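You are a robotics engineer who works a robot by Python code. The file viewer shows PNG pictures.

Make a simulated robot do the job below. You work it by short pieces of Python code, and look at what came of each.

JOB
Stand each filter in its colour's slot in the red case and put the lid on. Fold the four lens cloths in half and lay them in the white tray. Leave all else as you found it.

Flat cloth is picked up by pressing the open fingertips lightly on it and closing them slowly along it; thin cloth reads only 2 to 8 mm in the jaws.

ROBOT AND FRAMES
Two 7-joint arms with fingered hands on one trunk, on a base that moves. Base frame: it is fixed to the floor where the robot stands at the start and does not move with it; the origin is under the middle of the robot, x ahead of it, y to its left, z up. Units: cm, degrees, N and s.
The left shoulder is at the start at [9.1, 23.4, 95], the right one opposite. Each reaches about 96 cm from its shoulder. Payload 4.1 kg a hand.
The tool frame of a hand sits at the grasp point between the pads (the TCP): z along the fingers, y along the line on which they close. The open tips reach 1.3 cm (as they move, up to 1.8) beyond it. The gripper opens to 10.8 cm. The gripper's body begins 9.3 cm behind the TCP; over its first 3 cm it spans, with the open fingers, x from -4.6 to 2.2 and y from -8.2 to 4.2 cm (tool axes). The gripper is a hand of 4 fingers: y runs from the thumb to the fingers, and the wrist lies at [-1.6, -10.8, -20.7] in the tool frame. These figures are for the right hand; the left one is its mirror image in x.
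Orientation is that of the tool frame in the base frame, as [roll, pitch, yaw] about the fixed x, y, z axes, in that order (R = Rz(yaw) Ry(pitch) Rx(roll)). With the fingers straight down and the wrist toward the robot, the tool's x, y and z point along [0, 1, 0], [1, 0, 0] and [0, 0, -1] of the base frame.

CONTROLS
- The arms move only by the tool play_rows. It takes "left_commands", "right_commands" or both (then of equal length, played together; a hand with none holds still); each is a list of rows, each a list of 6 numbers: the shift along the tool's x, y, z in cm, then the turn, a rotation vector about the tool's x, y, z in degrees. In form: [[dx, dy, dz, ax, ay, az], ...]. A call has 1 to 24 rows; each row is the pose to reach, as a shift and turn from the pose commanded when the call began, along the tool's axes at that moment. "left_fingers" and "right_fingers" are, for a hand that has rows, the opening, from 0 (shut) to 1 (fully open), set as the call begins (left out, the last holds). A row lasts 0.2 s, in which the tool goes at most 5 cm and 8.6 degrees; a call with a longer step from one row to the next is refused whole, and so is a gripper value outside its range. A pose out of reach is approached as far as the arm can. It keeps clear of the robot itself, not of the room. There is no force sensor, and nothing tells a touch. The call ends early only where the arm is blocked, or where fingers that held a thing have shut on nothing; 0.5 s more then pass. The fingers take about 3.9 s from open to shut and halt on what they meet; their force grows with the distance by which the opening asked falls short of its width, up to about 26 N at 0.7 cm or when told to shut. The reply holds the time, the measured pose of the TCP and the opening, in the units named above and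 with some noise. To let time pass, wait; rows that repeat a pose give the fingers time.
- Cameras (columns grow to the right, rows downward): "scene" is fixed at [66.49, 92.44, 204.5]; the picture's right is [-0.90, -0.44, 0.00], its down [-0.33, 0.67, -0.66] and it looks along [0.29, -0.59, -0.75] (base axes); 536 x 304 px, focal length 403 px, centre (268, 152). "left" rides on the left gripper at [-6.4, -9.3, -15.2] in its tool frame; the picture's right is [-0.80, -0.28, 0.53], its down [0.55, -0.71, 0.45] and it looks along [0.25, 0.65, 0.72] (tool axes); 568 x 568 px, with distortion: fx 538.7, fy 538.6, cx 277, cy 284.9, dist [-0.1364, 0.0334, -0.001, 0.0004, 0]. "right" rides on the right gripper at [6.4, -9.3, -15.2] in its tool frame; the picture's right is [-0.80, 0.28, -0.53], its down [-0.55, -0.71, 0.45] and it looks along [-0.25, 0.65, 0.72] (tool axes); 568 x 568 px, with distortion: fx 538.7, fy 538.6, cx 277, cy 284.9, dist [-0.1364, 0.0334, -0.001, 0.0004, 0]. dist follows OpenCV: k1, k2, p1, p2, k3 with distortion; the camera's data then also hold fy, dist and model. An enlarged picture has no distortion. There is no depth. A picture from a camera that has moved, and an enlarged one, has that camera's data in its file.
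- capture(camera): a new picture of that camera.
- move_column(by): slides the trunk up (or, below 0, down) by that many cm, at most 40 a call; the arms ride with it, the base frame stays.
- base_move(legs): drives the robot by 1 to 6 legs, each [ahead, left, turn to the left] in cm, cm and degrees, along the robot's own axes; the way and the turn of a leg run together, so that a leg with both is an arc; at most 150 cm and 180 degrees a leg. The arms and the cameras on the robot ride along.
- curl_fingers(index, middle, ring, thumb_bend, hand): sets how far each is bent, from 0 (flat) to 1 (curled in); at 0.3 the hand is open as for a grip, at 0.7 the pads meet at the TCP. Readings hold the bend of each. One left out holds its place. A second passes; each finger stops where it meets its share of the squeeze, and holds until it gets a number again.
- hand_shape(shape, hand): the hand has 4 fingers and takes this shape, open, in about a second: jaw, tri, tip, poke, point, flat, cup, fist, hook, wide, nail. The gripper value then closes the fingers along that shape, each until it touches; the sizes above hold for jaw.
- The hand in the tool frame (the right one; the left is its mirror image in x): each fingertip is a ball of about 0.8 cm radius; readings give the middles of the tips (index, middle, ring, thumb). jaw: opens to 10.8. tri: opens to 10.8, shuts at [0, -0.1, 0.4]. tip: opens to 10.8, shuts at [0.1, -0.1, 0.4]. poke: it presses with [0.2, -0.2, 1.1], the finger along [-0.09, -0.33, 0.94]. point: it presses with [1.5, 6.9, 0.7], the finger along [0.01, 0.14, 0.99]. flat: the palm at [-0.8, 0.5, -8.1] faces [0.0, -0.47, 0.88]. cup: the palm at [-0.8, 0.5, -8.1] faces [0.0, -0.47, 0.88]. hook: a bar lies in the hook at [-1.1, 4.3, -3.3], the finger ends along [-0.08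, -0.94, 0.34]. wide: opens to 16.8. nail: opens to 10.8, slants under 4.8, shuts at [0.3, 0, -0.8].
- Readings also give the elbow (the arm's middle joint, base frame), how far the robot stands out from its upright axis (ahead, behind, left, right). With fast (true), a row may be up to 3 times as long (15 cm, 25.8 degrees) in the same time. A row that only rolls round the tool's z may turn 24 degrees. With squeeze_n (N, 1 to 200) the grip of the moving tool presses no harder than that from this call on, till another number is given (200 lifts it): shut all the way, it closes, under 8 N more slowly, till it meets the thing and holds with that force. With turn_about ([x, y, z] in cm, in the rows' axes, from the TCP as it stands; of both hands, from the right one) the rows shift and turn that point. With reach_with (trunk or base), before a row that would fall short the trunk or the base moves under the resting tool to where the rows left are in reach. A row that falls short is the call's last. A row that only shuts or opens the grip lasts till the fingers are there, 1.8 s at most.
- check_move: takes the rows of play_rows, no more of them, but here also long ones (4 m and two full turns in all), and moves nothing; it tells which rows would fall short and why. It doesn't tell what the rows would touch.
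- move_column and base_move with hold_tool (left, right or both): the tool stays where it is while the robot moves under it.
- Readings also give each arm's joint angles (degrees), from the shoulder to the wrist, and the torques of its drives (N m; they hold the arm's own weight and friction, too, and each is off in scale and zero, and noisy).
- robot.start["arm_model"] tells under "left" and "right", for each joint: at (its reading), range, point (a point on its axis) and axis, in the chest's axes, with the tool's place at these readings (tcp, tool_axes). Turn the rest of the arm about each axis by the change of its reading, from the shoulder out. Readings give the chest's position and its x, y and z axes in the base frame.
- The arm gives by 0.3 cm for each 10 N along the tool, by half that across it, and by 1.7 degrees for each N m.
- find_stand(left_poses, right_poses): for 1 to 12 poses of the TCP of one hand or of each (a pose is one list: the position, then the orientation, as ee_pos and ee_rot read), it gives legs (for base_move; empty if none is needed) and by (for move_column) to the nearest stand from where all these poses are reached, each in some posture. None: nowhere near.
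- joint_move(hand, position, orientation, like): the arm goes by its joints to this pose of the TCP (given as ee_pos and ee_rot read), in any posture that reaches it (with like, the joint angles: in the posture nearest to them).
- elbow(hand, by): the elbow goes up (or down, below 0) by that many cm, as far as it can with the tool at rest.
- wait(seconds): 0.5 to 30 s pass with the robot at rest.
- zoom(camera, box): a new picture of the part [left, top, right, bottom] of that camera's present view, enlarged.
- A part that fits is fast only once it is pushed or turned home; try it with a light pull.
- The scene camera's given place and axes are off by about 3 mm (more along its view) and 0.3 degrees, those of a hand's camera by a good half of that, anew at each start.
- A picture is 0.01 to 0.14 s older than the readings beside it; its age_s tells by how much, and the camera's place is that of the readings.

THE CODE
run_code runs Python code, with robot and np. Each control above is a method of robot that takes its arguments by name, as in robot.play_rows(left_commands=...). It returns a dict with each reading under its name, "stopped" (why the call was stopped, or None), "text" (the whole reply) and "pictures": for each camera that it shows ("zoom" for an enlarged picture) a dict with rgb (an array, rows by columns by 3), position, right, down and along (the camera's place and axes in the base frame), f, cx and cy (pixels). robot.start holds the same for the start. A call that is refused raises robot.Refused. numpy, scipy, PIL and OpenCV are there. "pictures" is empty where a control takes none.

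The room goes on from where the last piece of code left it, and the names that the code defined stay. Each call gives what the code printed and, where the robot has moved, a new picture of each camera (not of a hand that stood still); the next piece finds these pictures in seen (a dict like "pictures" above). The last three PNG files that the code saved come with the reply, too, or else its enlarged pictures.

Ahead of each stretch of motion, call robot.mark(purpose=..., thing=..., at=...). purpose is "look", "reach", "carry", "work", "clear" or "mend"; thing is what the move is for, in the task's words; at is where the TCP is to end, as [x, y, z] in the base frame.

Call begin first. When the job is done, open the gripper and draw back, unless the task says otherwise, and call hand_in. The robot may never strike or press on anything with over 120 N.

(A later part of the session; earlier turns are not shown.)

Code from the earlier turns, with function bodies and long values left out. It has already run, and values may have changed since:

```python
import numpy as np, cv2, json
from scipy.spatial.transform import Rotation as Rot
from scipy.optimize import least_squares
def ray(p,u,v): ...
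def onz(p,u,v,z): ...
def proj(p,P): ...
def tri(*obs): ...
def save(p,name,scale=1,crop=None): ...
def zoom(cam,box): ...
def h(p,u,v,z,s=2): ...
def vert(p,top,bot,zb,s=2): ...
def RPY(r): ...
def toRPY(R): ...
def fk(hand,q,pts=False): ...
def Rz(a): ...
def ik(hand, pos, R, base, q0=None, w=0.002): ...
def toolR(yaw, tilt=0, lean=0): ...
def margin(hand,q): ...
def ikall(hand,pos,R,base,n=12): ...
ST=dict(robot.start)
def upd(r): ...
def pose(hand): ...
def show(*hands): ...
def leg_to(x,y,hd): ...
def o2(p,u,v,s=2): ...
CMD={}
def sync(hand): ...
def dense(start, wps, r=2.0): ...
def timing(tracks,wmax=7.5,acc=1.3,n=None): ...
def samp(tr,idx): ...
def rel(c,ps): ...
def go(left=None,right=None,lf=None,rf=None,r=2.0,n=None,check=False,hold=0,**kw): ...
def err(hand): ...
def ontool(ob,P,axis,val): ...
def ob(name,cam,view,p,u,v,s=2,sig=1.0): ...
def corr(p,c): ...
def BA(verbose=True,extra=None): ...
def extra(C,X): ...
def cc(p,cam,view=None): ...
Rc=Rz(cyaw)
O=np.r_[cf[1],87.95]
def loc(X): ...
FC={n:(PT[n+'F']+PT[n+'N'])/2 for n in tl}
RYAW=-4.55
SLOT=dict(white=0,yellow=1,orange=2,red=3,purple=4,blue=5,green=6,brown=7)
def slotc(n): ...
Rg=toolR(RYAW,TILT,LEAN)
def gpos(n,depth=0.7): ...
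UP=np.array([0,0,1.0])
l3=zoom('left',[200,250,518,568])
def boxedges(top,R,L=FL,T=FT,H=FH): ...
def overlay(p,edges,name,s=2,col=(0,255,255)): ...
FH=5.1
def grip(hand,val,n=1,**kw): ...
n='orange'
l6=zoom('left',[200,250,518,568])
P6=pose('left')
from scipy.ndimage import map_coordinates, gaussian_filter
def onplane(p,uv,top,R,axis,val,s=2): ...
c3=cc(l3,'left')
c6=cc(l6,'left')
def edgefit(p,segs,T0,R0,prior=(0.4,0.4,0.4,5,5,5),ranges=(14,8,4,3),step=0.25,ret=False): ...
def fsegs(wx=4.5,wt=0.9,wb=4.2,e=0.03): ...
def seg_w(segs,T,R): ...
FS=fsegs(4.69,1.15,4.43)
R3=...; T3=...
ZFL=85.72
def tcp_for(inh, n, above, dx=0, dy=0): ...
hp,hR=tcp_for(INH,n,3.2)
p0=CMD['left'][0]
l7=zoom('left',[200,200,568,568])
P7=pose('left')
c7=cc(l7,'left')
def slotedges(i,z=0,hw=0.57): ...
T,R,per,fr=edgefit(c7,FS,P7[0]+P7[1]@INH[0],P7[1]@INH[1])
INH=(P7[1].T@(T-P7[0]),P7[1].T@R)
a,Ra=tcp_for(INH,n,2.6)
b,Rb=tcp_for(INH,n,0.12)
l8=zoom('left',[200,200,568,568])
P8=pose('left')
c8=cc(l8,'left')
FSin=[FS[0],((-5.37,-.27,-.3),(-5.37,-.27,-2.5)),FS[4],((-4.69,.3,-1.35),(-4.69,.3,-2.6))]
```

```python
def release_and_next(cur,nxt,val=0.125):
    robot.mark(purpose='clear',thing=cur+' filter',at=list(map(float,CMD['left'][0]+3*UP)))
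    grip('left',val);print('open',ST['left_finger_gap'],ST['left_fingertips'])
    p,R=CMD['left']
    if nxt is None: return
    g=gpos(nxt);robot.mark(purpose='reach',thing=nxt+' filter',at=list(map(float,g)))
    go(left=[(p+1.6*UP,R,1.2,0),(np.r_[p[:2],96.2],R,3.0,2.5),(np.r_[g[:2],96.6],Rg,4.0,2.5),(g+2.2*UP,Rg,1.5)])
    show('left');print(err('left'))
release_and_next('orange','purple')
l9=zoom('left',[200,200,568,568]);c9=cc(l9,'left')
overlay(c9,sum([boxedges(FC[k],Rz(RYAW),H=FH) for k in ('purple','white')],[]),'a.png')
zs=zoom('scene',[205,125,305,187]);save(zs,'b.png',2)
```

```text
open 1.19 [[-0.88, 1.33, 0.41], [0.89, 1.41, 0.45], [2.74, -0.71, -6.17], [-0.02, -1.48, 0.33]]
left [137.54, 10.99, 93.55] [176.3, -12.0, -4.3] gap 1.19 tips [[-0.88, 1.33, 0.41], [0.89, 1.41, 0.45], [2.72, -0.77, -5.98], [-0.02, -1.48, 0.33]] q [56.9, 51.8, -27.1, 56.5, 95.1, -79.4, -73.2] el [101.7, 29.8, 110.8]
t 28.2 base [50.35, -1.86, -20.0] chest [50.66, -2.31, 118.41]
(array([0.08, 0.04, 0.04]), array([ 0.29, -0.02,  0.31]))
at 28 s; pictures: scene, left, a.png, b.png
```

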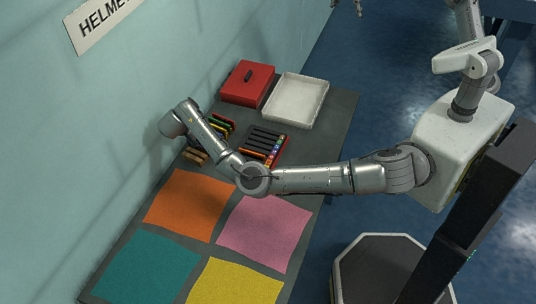

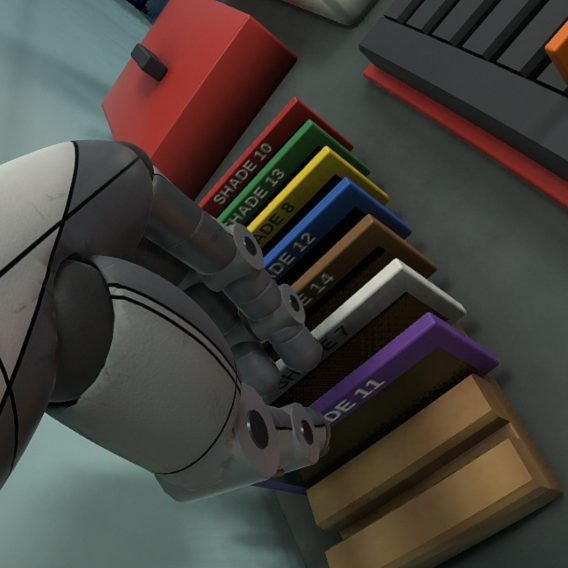

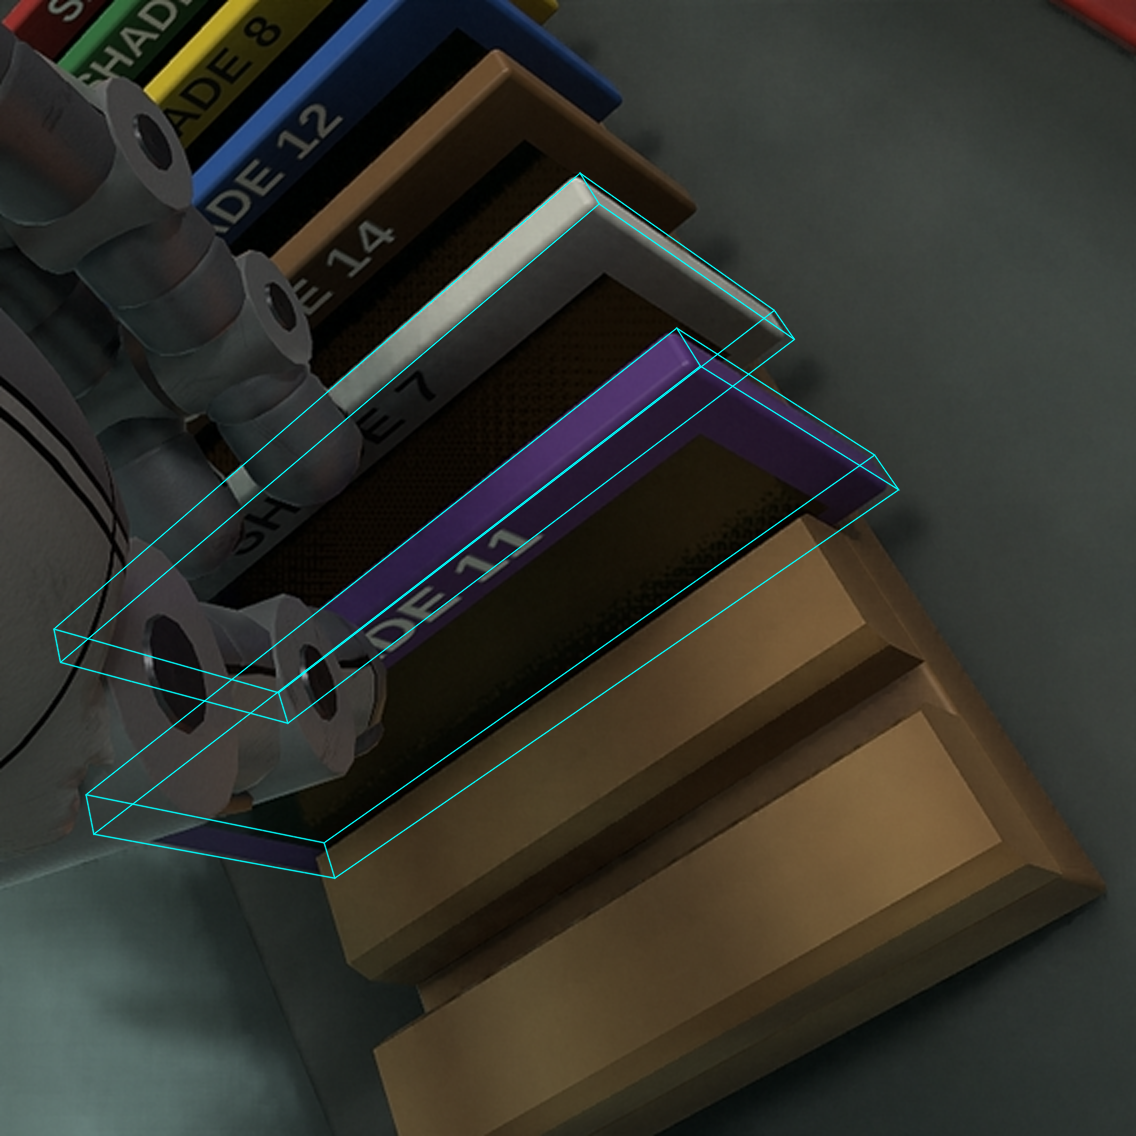

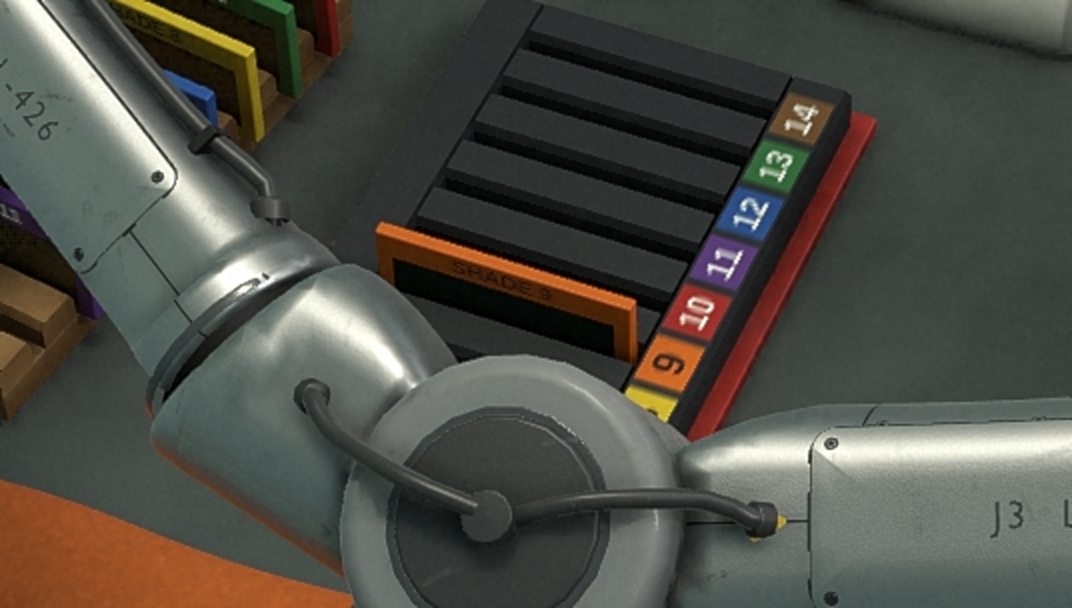

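```python
def halfsync(hand,k=0.6):
    p,R=pose(hand);c=CMD[hand];rv=Rot.from_matrix(R@c[1].T).as_rotvec()
    CMD[hand]=(c[0]+k*(p-c[0]),Rot.from_rotvec(k*rv).as_matrix()@c[1])
INH0=INH
def pick(n,down=True):
    g=gpos(n)
    if down:
        halfsync('left');go(left=[(g,Rg,1.0)]);print('down',err('left'),ST['left_fingertips'])
    grip('left',0,squeeze_n=10);print('grip',ST['left_finger_gap'],ST['left_fingertips'],err('left'))
    hp,hR=tcp_for(INH0,n,3.2);p0=CMD['left'][0]
    robot.mark(purpose='carry',thing=n+' filter',at=list(map(float,tcp_for(INH0,n,0.12)[0])))
    go(left=[(p0+2*UP,Rg,1.0,0),(p0+7.8*UP,Rg,3.0,2.0),(np.r_[hp[:2],p0[2]+7.2],hR,4.0,2.2),(hp,hR,1.8)]);show('left');print(err('left'))
    return measure(n)
def measure(n,name='a.png'):
    global INH
    l=zoom('left',[200,200,568,568]);P=pose('left');c=cc(l,'left')
    T,R,per,fr=edgefit(c,FS,P[0]+P[1]@INH0[0],P[1]@INH0[1],ranges=(18,10,5,3))
    INH=(P[1].T@(T-P[0]),P[1].T@R)
    print('top',loc(T)-[-5.5,-2.8*SLOT[n],0],'bottom',loc(T-R[:,2]*FH)-[-5.5,-2.8*SLOT[n],0],toRPY(Rc.T@R),per,fr,'inh',INH[0])
    overlay(c,seg_w(FS,T,R)+slotedges(SLOT[n]),name)
    return fr
def insert(n,above=0.12,name='b.png'):
    sync('left')
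    a,Ra=tcp_for(INH,n,2.6);b,Rb=tcp_for(INH,n,above)
    go(left=[(a,Ra,0.5,0.2),(b,Rb,0.6)]);print('in',err('left'),ST['left_finger_gap'],ST['left_fingertips'])
    l=zoom('left',[200,200,568,568]);P=pose('left');c=cc(l,'left')
    T0,R0=P[0]+P[1]@INH[0],P[1]@INH[1]
    T,R,per,fr=edgefit(c,FSin,T0,R0,prior=(0.2,0.1,0.5,1,3,1))
    print('shift in hand',T-T0,'top z',T[2].round(2),per,fr)
    overlay(c,seg_w(FSin,T0,R0)+slotedges(SLOT[n]),name)
    return np.linalg.norm(T-T0)<0.25 and np.abs(err('left')[0]).max()<0.25 and not ST['stopped']
pick('purple')
```

```text
down (array([0.01, 0.07, 0.19]), array([ 0.18, -0.21,  0.39])) [[-0.88, 1.33, 0.41], [0.89, 1.41, 0.45], [2.72, -0.77, -5.98], [-0.02, -1.48, 0.33]]
grip 0.25 [[-1.04, 0.87, 0.4], [0.98, 0.93, 0.37], [2.69, -0.71, -6.49], [-0.09, -0.88, 0.3]] (array([ 0.02,  0.07, -0.03]), array([ 0.28, -0.12,  0.31]))
left [117.33, -0.26, 93.82] [177.1, -11.5, 2.7] gap 0.25 tips [[-1.04, 0.87, 0.4], [0.87, 0.72, 0.32], [2.68, -0.42, -7.12], [-0.09, -0.88, 0.3]] q [37.5, 61.1, -30.7, 117.7, 76.3, -64.2, -19.4] el [95.0, 39.2, 106.2]
t 34.4 base [50.35, -1.86, -20.0] chest [50.59, -2.31, 118.44]
(array([-0.02,  0.03, -0.04]), array([-0.08,  0.03, -0.06]))
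top [-0.16  0.11  6.45] bottom [-0.21  0.14  1.35] [0.31 0.65 0.46] [-1.5, 0.1, -0.4, 0.5, 0.4, -0.2, 0.7, -0.1] 0.927007299270073 inh [ 0.17 -0.01 -0.56]
at 34 s; pictures: scene, left, a.png
```

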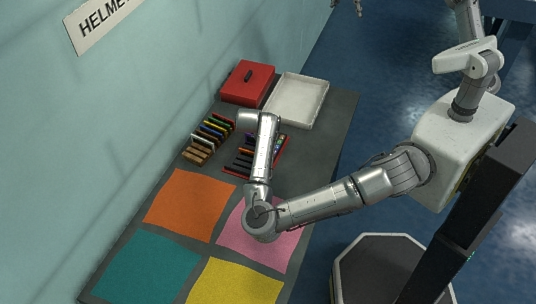

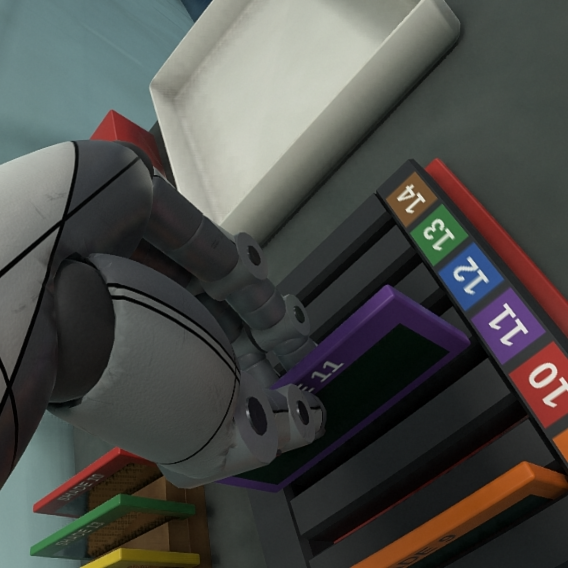

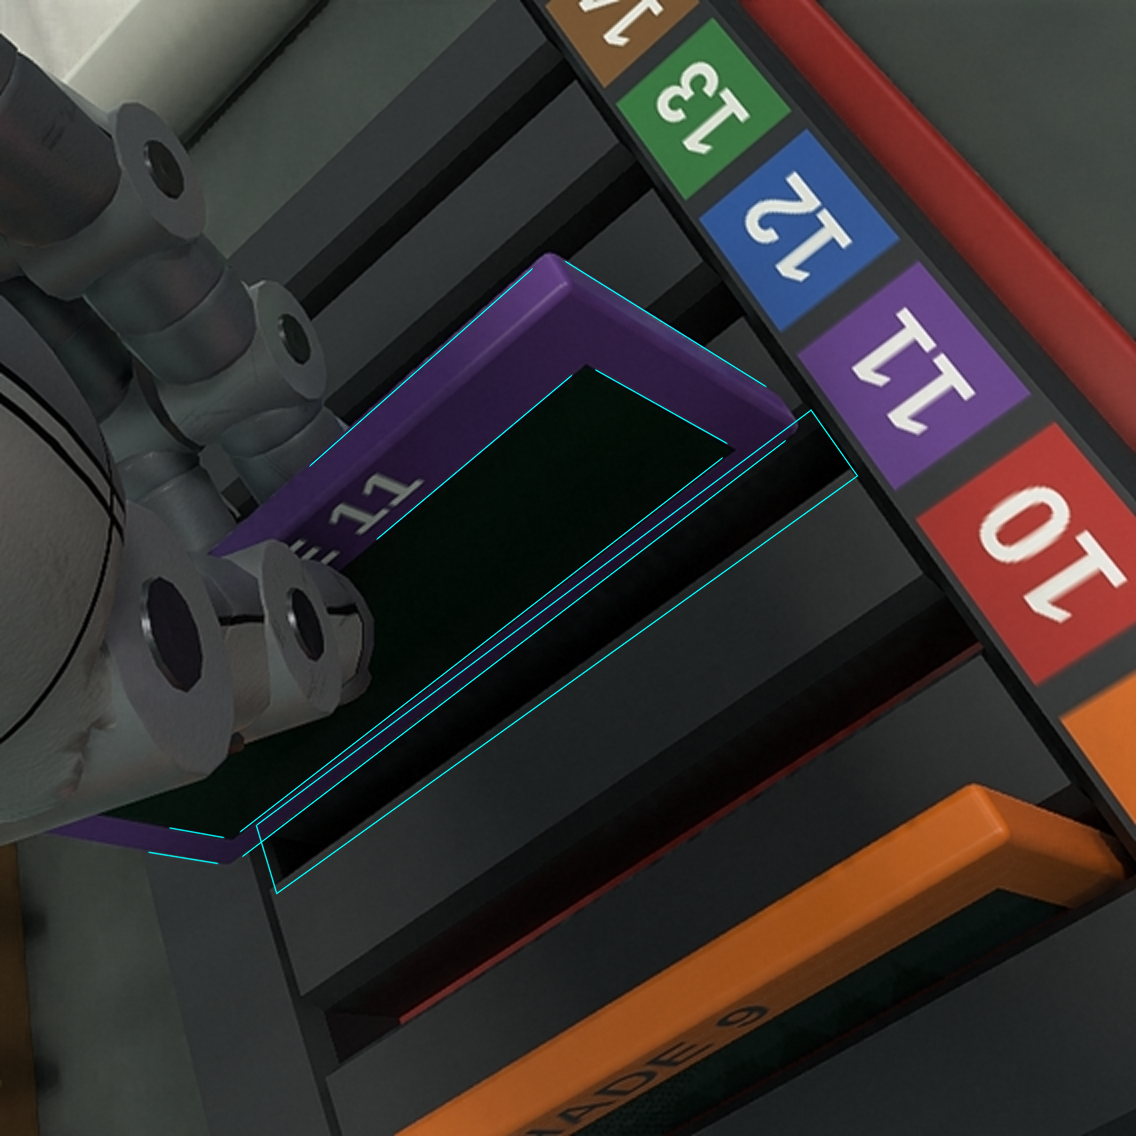

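```python
def release_and_next(cur,nxt,val=0.125):
    robot.mark(purpose='clear',thing=cur+' filter',at=list(map(float,CMD['left'][0]+3*UP)))
    grip('left',val);print('open',ST['left_finger_gap'],ST['left_fingertips'])
    if nxt is None: return
    halfsync('left');p,R=CMD['left']
    g=gpos(nxt);robot.mark(purpose='reach',thing=nxt+' filter',at=list(map(float,g)))
    go(left=[(p+1.6*UP,R,1.2,0),(np.r_[p[:2],96.4],R,3.0,2.5),(np.r_[g[:2],97.0],Rg,4.0,2.0),(g+2.2*UP,Rg,1.8,0),(g,Rg,0.9)])
    print('at',nxt,err('left'),ST['left_fingertips'])
ok=insert('purple')
if ok:
    INH0=INH
    release_and_next('purple','white');pick('white',down=False)
```

```text
in (array([0.06, 0.01, 0.05]), array([ 0.1 , -0.04,  0.42])) 0.25 [[-1.04, 0.87, 0.4], [0.87, 0.72, 0.32], [2.68, -0.42, -7.12], [-0.09, -0.88, 0.3]]
shift in hand [-0.03  0.02  0.07] top z 91.06 [-0.0, -0.1, 0.0, 0.2] 1.0
open 1.26 [[-0.97, 1.4, 0.41], [0.86, 1.55, 0.41], [2.76, -0.76, -6.09], [-0.03, -1.47, 0.29]]
at white (array([0.12, 0.02, 0.02]), array([ 0.08, -0.21, -0.03])) [[-0.97, 1.4, 0.41], [0.93, 1.42, 0.47], [2.7, -0.83, -6.01], [-0.04, -1.59, 0.28]]
grip 0.18 [[-1.06, 0.78, 0.36], [0.85, 0.79, 0.4], [2.75, -0.85, -6.61], [-0.12, -0.97, 0.3]] (array([ 0.09, -0.04,  0.04]), array([ 0.18, -0.21,  0.09]))
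left [116.87, 10.84, 93.41] [177.0, -12.0, 2.0] gap 0.04 tips [[-0.84, 0.83, 0.43], [0.85, 0.79, 0.4], [2.71, -0.46, -7.1], [-0.12, -0.97, 0.3]] q [24.9, 74.1, -21.0, 118.4, 89.9, -58.6, -33.5] el [89.1, 46.8, 110.1]
t 46.8 base [50.35, -1.86, -20.0] chest [50.58, -2.26, 118.39]
(array([ 0.06,  0.03, -0.03]), array([ 0.19,  0.16, -0.26]))
top [0.05 0.11 5.92] bottom [0.13 0.16 0.82] [ 0.58 -0.88 -0.19] [-1.2, 0.2, -0.4, 0.2, 0.4, -0.2, 0.8, -0.1] 0.9708029197080292 inh [ 0.13 -0.11 -0.45]
at 47 s; pictures: scene, left, b.png, a.png
```

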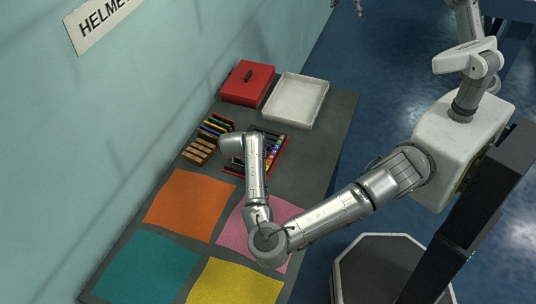

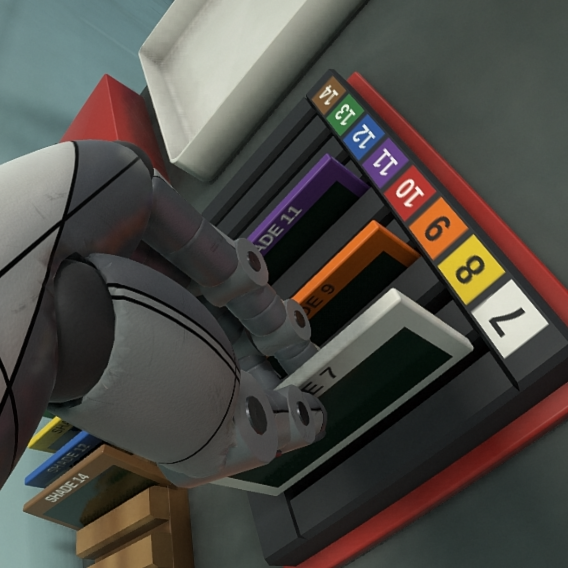

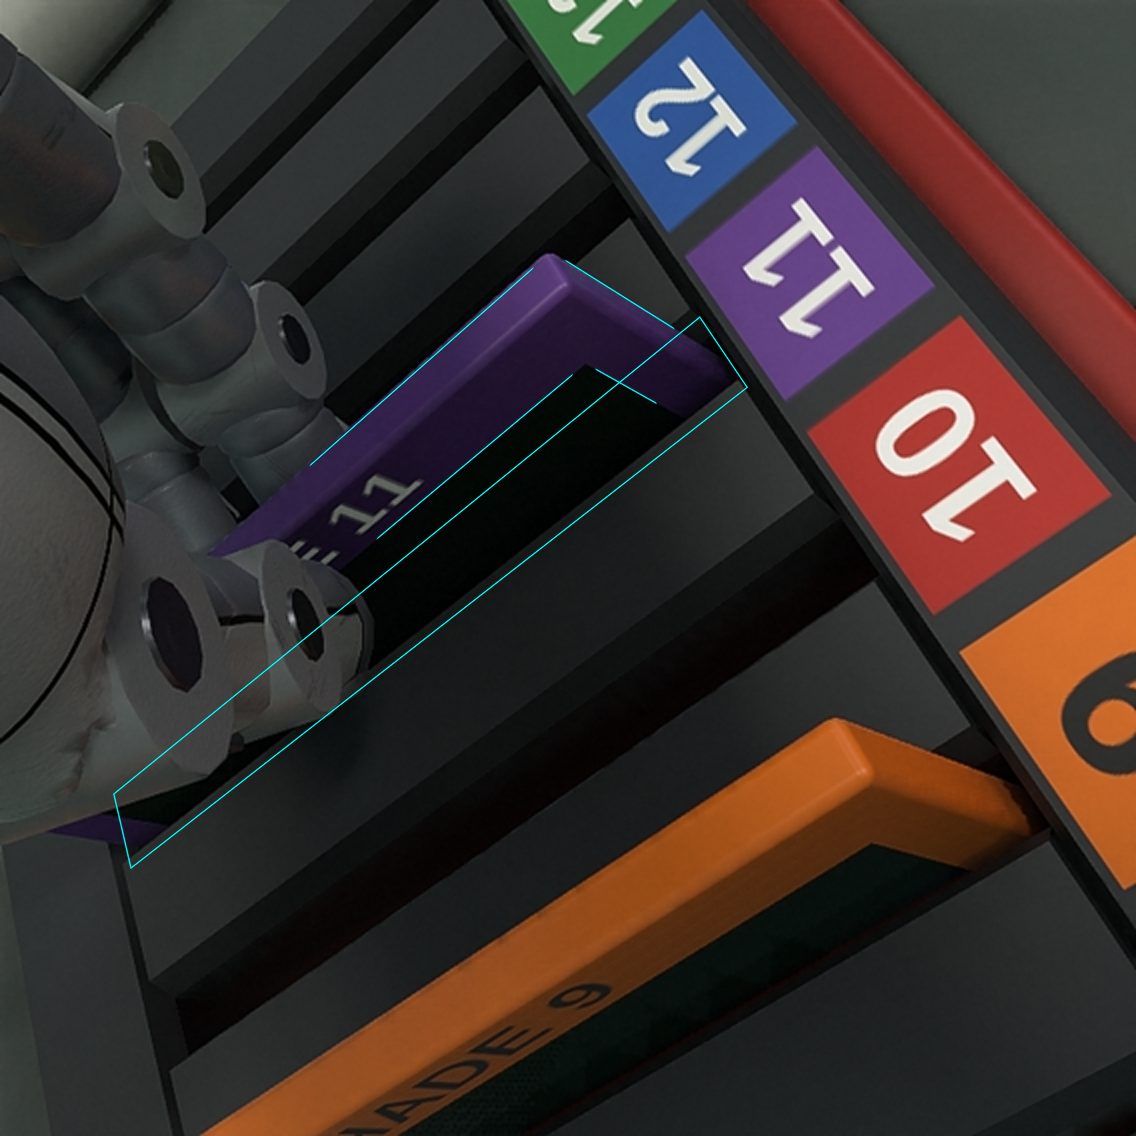

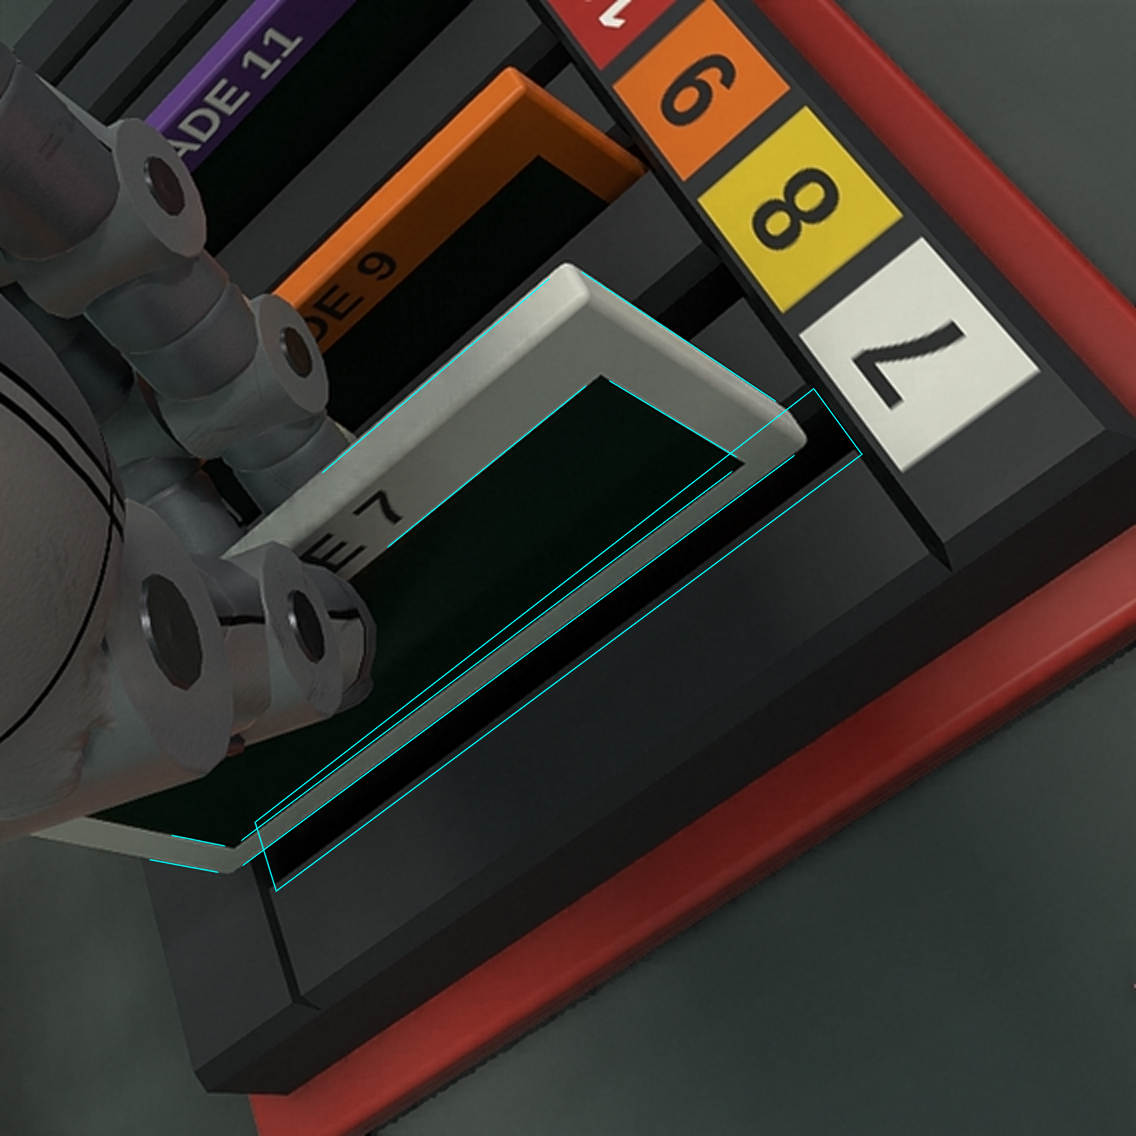

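```python
lW=zoom('left',[250,250,568,568]);LW=seen['left']
ok=insert('white')
if ok:
    INH0=INH
    release_and_next('white','brown');pick('brown',down=False)
```

```text
in (array([-0.02, -0.05,  0.07]), array([-0.08, -0.27,  0.07])) 0.07 [[-0.84, 0.83, 0.43], [0.85, 0.79, 0.4], [2.71, -0.46, -7.1], [-0.17, -0.98, 0.34]]
shift in hand [-0.04  0.02  0.06] top z 91.07 [0.0, -0.2, 0.0, 0.3] 1.0
open 1.22 [[-0.92, 1.54, 0.5], [0.9, 1.39, 0.46], [2.75, -0.79, -6.09], [0.02, -1.69, 0.3]]
at brown (array([0.09, 0.02, 0.04]), array([-0.2 , -0.08,  0.11])) [[-0.92, 1.54, 0.5], [0.9, 1.39, 0.46], [2.7, -0.82, -5.93], [-0.03, -1.53, 0.29]]
grip 0.07 [[-1.07, 0.72, 0.52], [0.94, 0.75, 0.47], [2.72, -0.75, -6.55], [-0.07, -0.99, 0.35]] (array([0.09, 0.04, 0.03]), array([-0.2 , -0.08,  0.11]))
left [118.07, -8.86, 93.61] [176.4, -11.2, 2.5] gap 0.0 tips [[-1.07, 0.72, 0.52], [0.94, 0.75, 0.47], [2.62, -0.47, -7.11], [-0.07, -0.99, 0.35]] q [45.9, 51.6, -38.2, 112.3, 69.8, -64.9, -14.0] el [98.7, 32.3, 105.0]
t 59.1 base [50.35, -1.86, -20.0] chest [50.61, -2.35, 118.44]
(array([ 0.04, -0.02,  0.05]), array([ 0.01, -0.07,  0.19]))
top [0.03 0.03 6.1 ] bottom [-0.01  0.    1.  ] [-0.29  0.44 -1.45] [-0.5, 0.0, -0.4, 0.5, 0.4, -0.2, 0.8, -0.1] 0.9927007299270073 inh [ 0.12 -0.16 -0.44]
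at 59 s; pictures: scene, left, b.png, a.png
```

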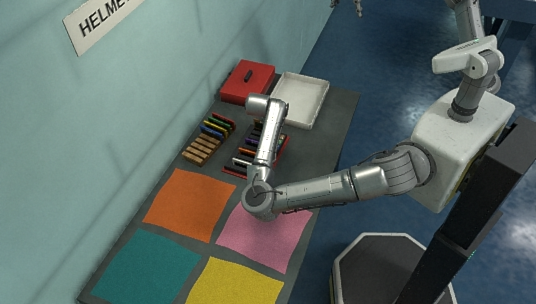

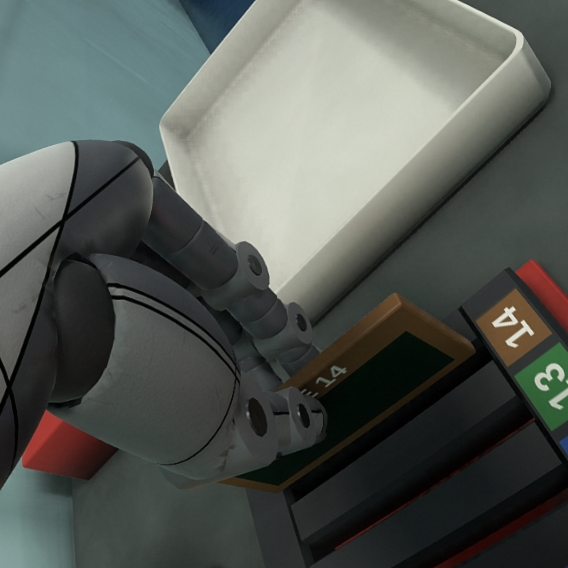

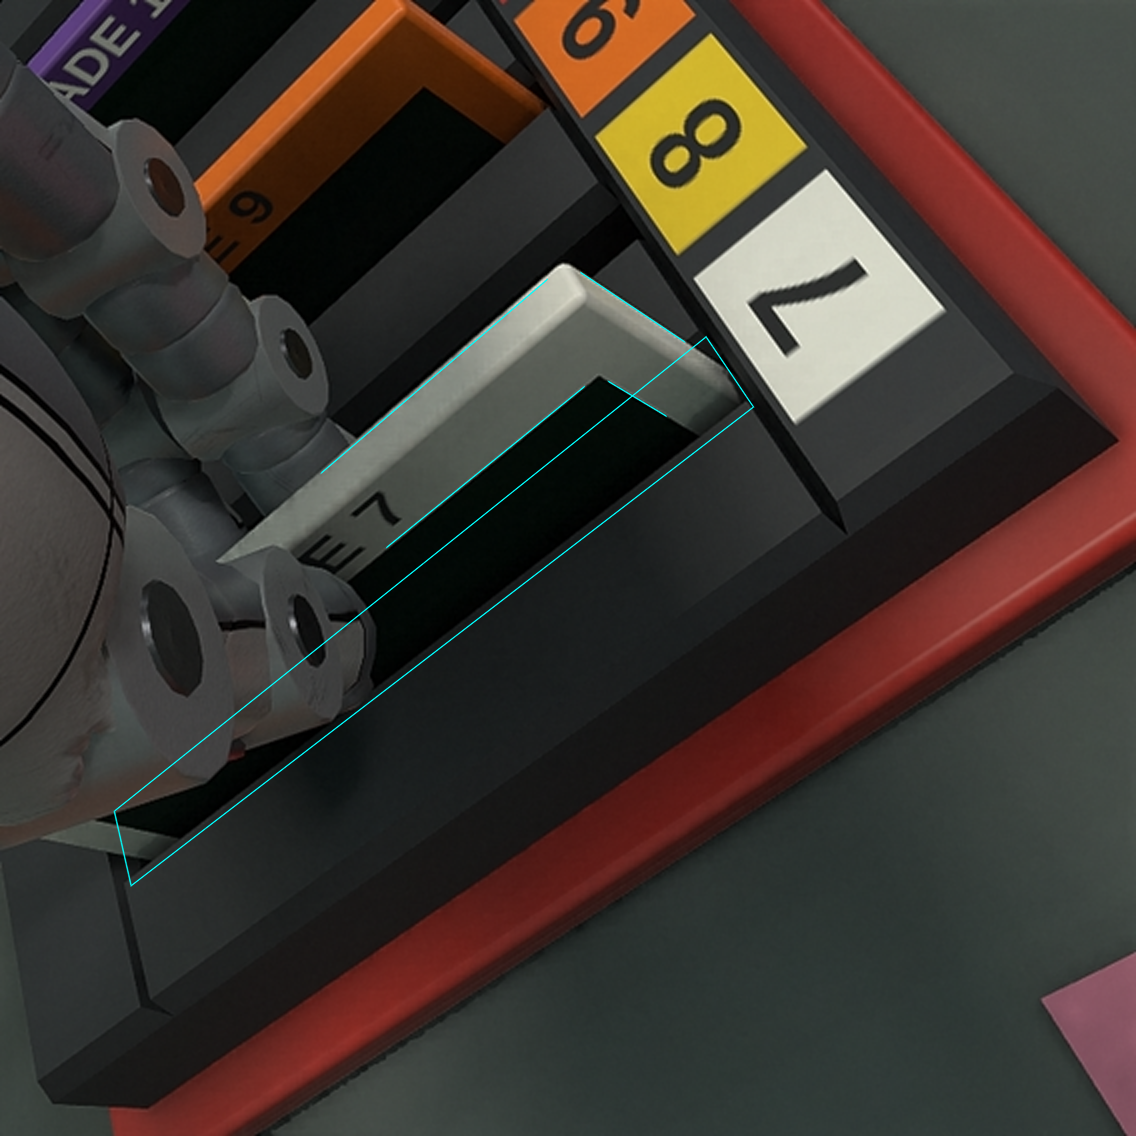

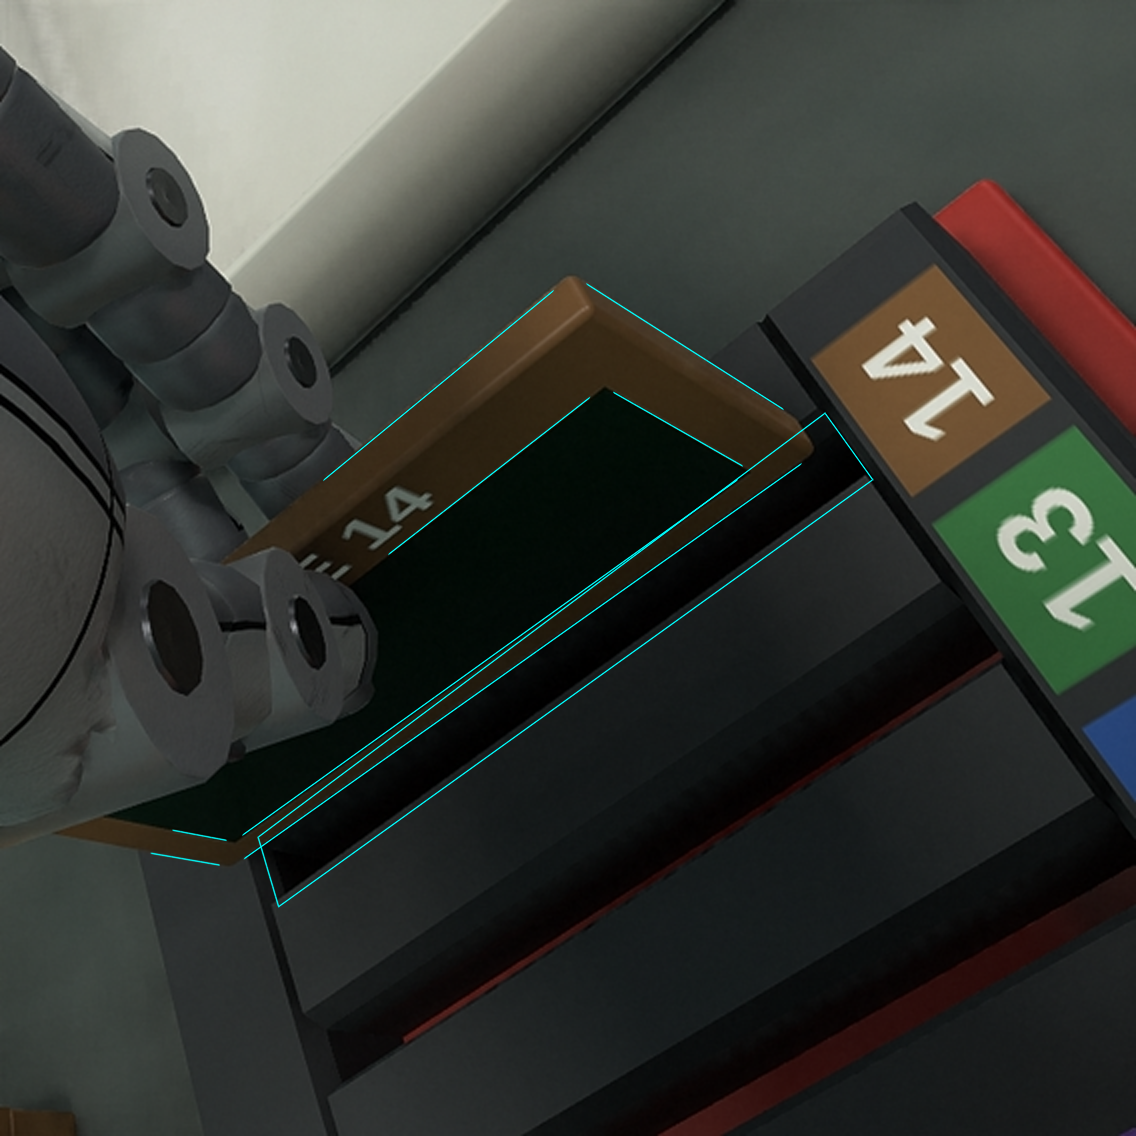

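```python
lB=zoom('left',[250,150,568,468]);LB=seen['left']
ok=insert('brown')
if ok:
    release_and_next('brown','blue');pick('blue',down=False)
```

```text
in (array([-0.04, -0.1 ,  0.05]), array([ 0.01, -0.06, -0.19])) 0.0 [[-1.07, 0.72, 0.52], [0.92, 0.81, 0.45], [2.62, -0.47, -7.11], [-0.07, -0.99, 0.35]]
shift in hand [-0.03  0.01  0.09] top z 91.08 [-0.2, -0.1, 0.0, 0.3] 1.0
open 1.22 [[-1.07, 1.56, 0.47], [0.92, 1.42, 0.47], [2.78, -0.81, -6.01], [0.05, -1.6, 0.31]]
at blue (array([ 0.03,  0.08, -0.01]), array([-0.19,  0.12,  0.01])) [[-1.07, 1.56, 0.47], [0.92, 1.42, 0.47], [2.78, -0.81, -6.01], [-0.04, -1.5, 0.23]]
grip 0.14 [[-0.92, 0.8, 0.42], [0.87, 0.8, 0.37], [2.74, -0.76, -6.43], [-0.09, -1.0, 0.26]] (array([ 0.01,  0.08, -0.01]), array([-0.09,  0.11, -0.17]))
left [117.62, -3.21, 93.53] [176.3, -11.1, 2.5] gap 0.25 tips [[-0.89, 0.63, 0.47], [0.91, 0.67, 0.36], [2.72, -0.39, -7.15], [-0.09, -1.0, 0.26]] q [41.0, 58.9, -34.8, 115.9, 75.0, -62.6, -17.5] el [96.4, 37.3, 106.2]
t 71.1 base [50.35, -1.86, -20.0] chest [50.59, -2.31, 118.37]
(array([-0.06,  0.04, -0.03]), array([-0.09,  0.03,  0.17]))
top [-0.04  0.07  6.12] bottom [-0.14  0.23  1.02] [ 1.87  1.07 -0.1 ] [-1.3, 0.1, -0.4, 0.5, 0.3, -0.3, 0.8, -0.1] 0.927007299270073 inh [ 0.16 -0.12 -0.53]
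at 71 s; pictures: scene, left, b.png, a.png
```

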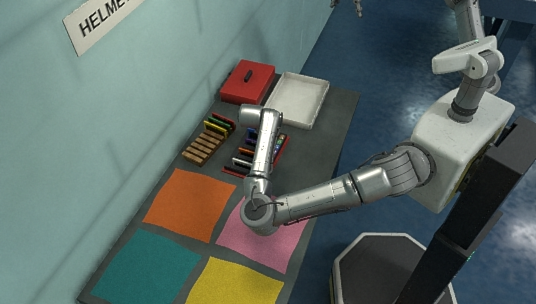

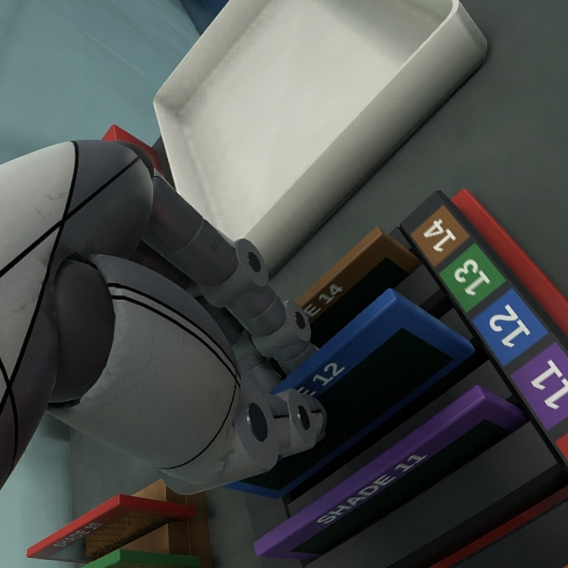

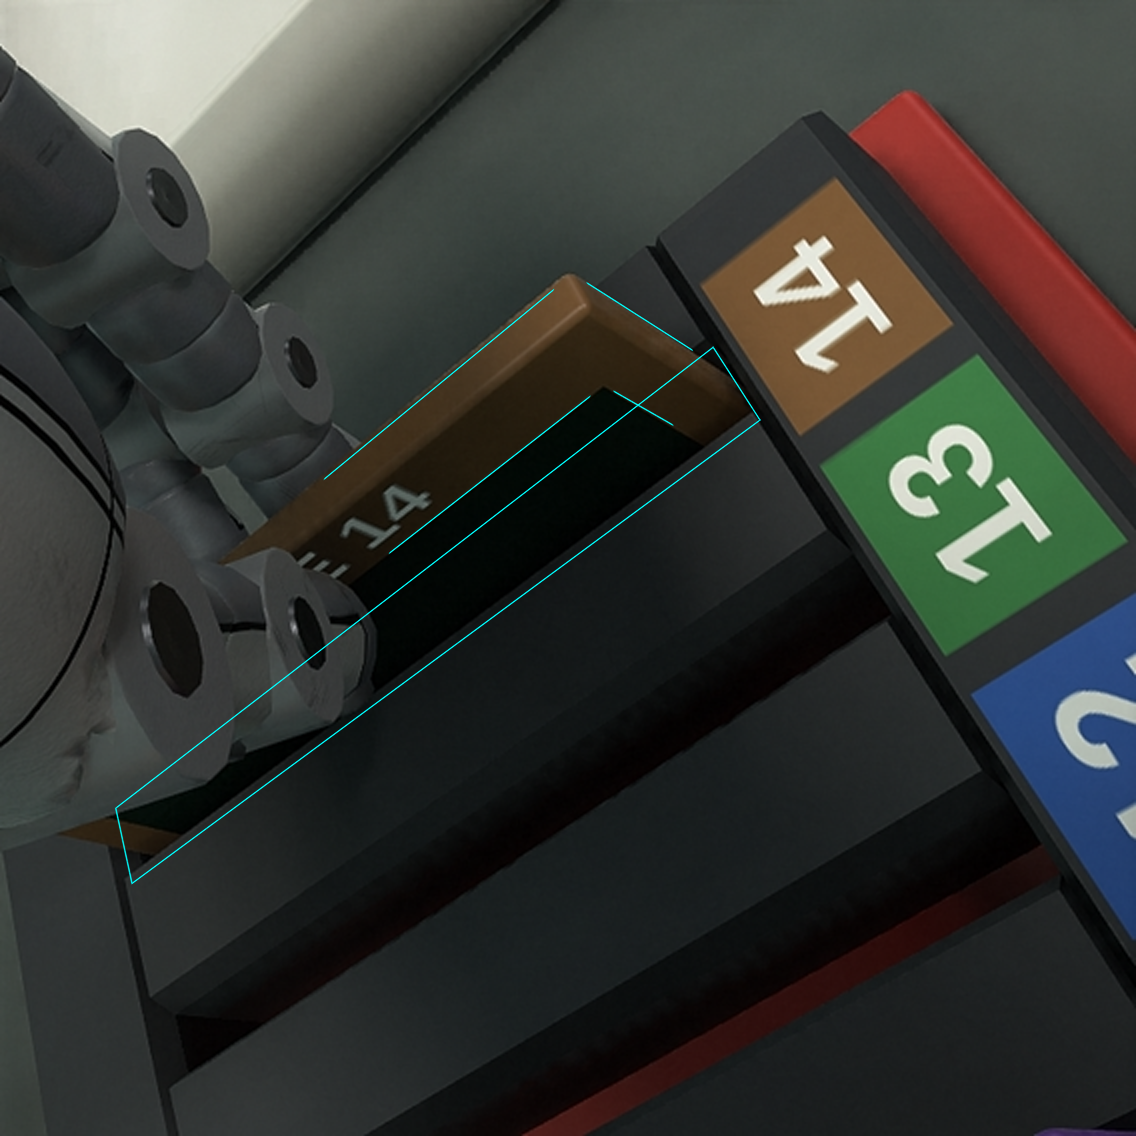

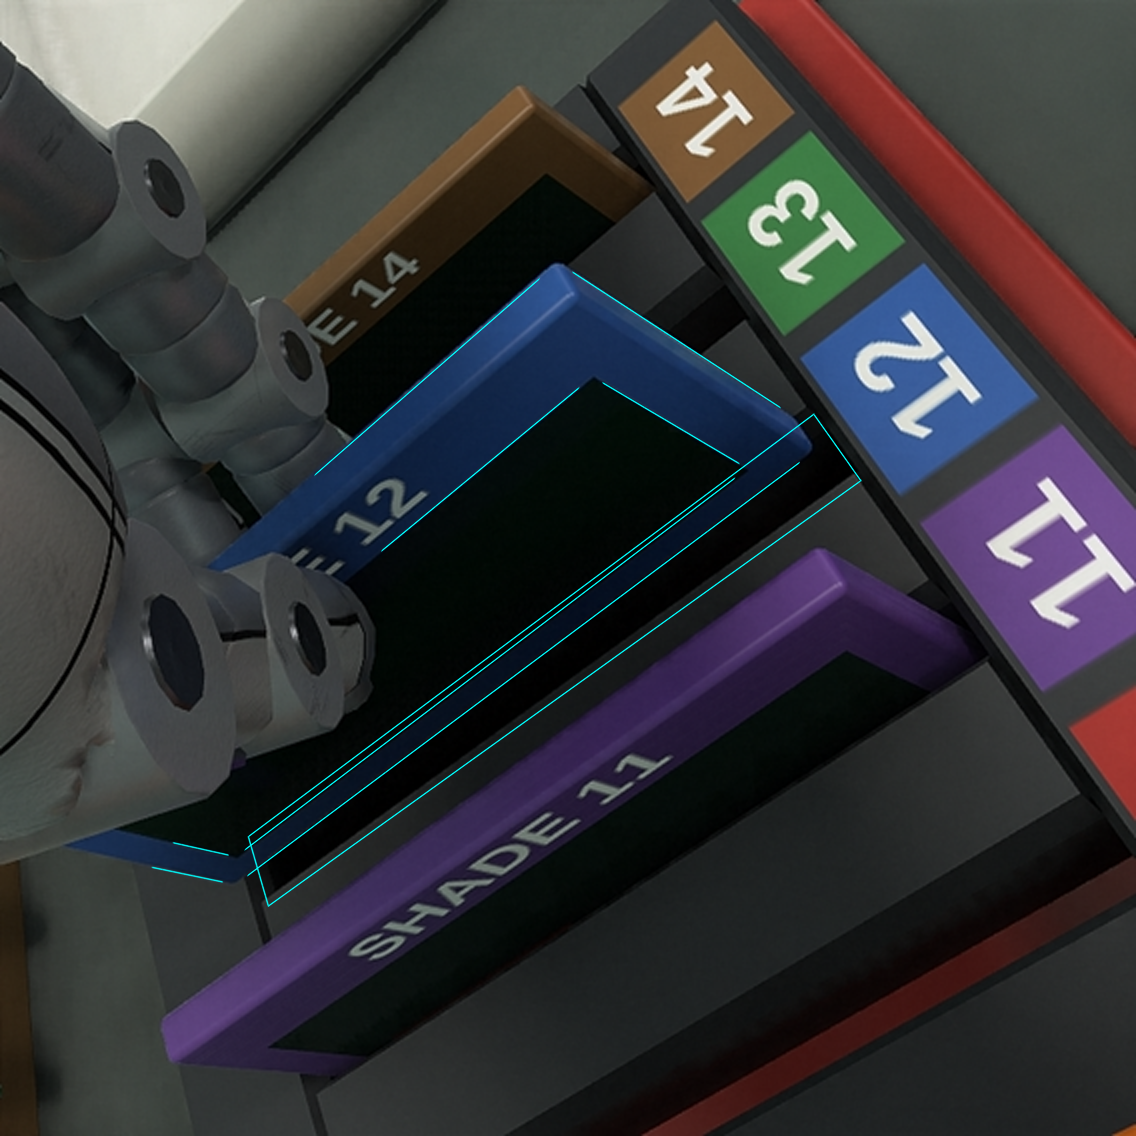

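```python
ok=insert('blue',above=0.3)
if ok:
    release_and_next('blue','yellow',val=0.12);pick('yellow',down=False)
```

```text
in (array([ 0.08, -0.06,  0.  ]), array([-0.01,  0.2 , -0.1 ])) 0.29 [[-0.89, 0.63, 0.47], [0.95, 0.83, 0.39], [2.72, -0.39, -7.15], [-0.09, -1.0, 0.26]]
shift in hand [-0.36 -0.    0.32] top z 91.44 [-0.0, -0.1, 0.1, 0.2] 1.0
at 73 s; pictures: scene, left, b.png
```

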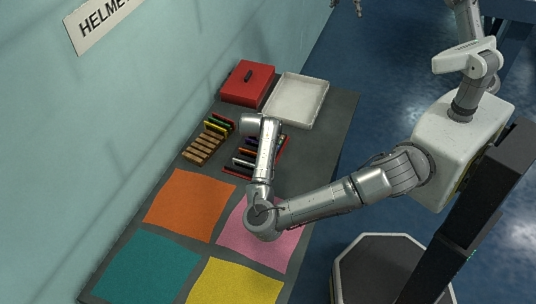

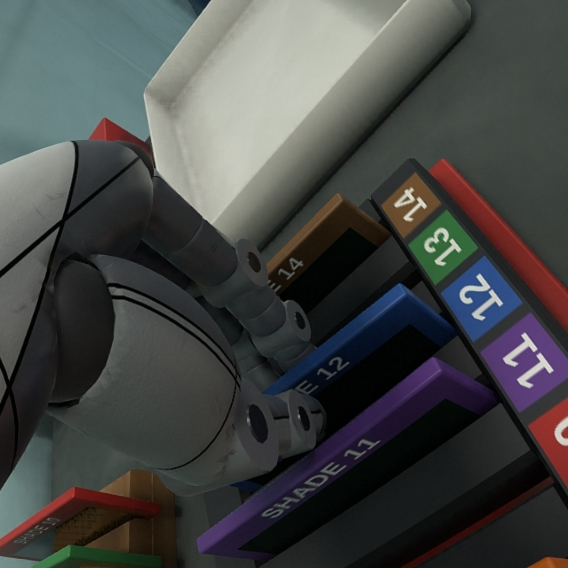

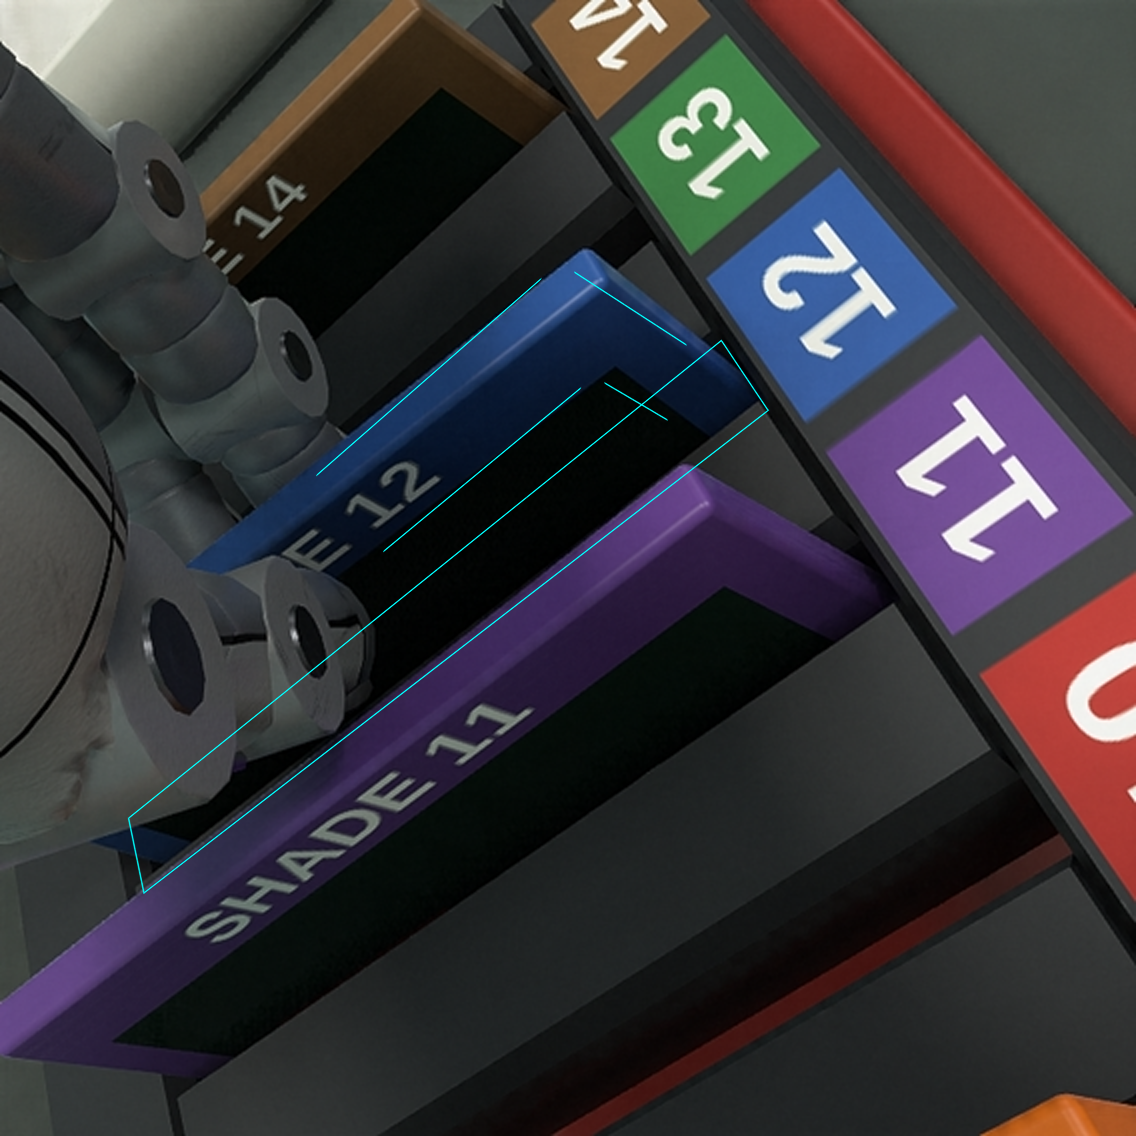

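```python
l=zoom('left',[200,200,568,568]);P=pose('left');c=cc(l,'left')
T0,R0=P[0]+P[1]@INH[0],P[1]@INH[1]
segs=[((-5.1,-.27,-.03),(0,-.27,-.03)),FSin[1],FSin[2],FSin[3],((5.37,.27,-1.7),(5.37,.27,-2.6))]
T,R,per,fr=edgefit(c,segs,T0+[-.3,0,.3],RPY([0,-4,0])@R0,prior=(0.5,0.08,0.5,1,6,1),ranges=(10,5,3))
n='blue'
print(loc(T)-[-5.5,-2.8*SLOT[n],0],toRPY(Rc.T@R),per,fr,'bottom corners',[loc(T+R@[s*5.4,0,-5.1])-[0,-2.8*SLOT[n],0] for s in(-1,1)])
overlay(c,seg_w(segs,T,R)+slotedges(5),'a.png')
zq=zoom('left',[205,440,300,535]);save(np.clip(zq['rgb'].astype(float)*2.2,0,255).astype(np.uint8),'b.png',1.5)
zq=zoom('left',[385,270,480,365]);save(np.clip(zq['rgb'].astype(float)*2.2,0,255).astype(np.uint8),'c.png',1.5)
```

```text
[-0.31  0.05  3.59] [ 2.38 -3.16 -0.5 ] [0.1, -0.2, 0.2, 0.3, -1.3] 0.9787234042553191 bottom corners [array([-10.92,   0.3 ,  -1.79]), array([-0.13,  0.21, -1.2 ])]
at 73 s; pictures: a.png, b.png, c.png
```

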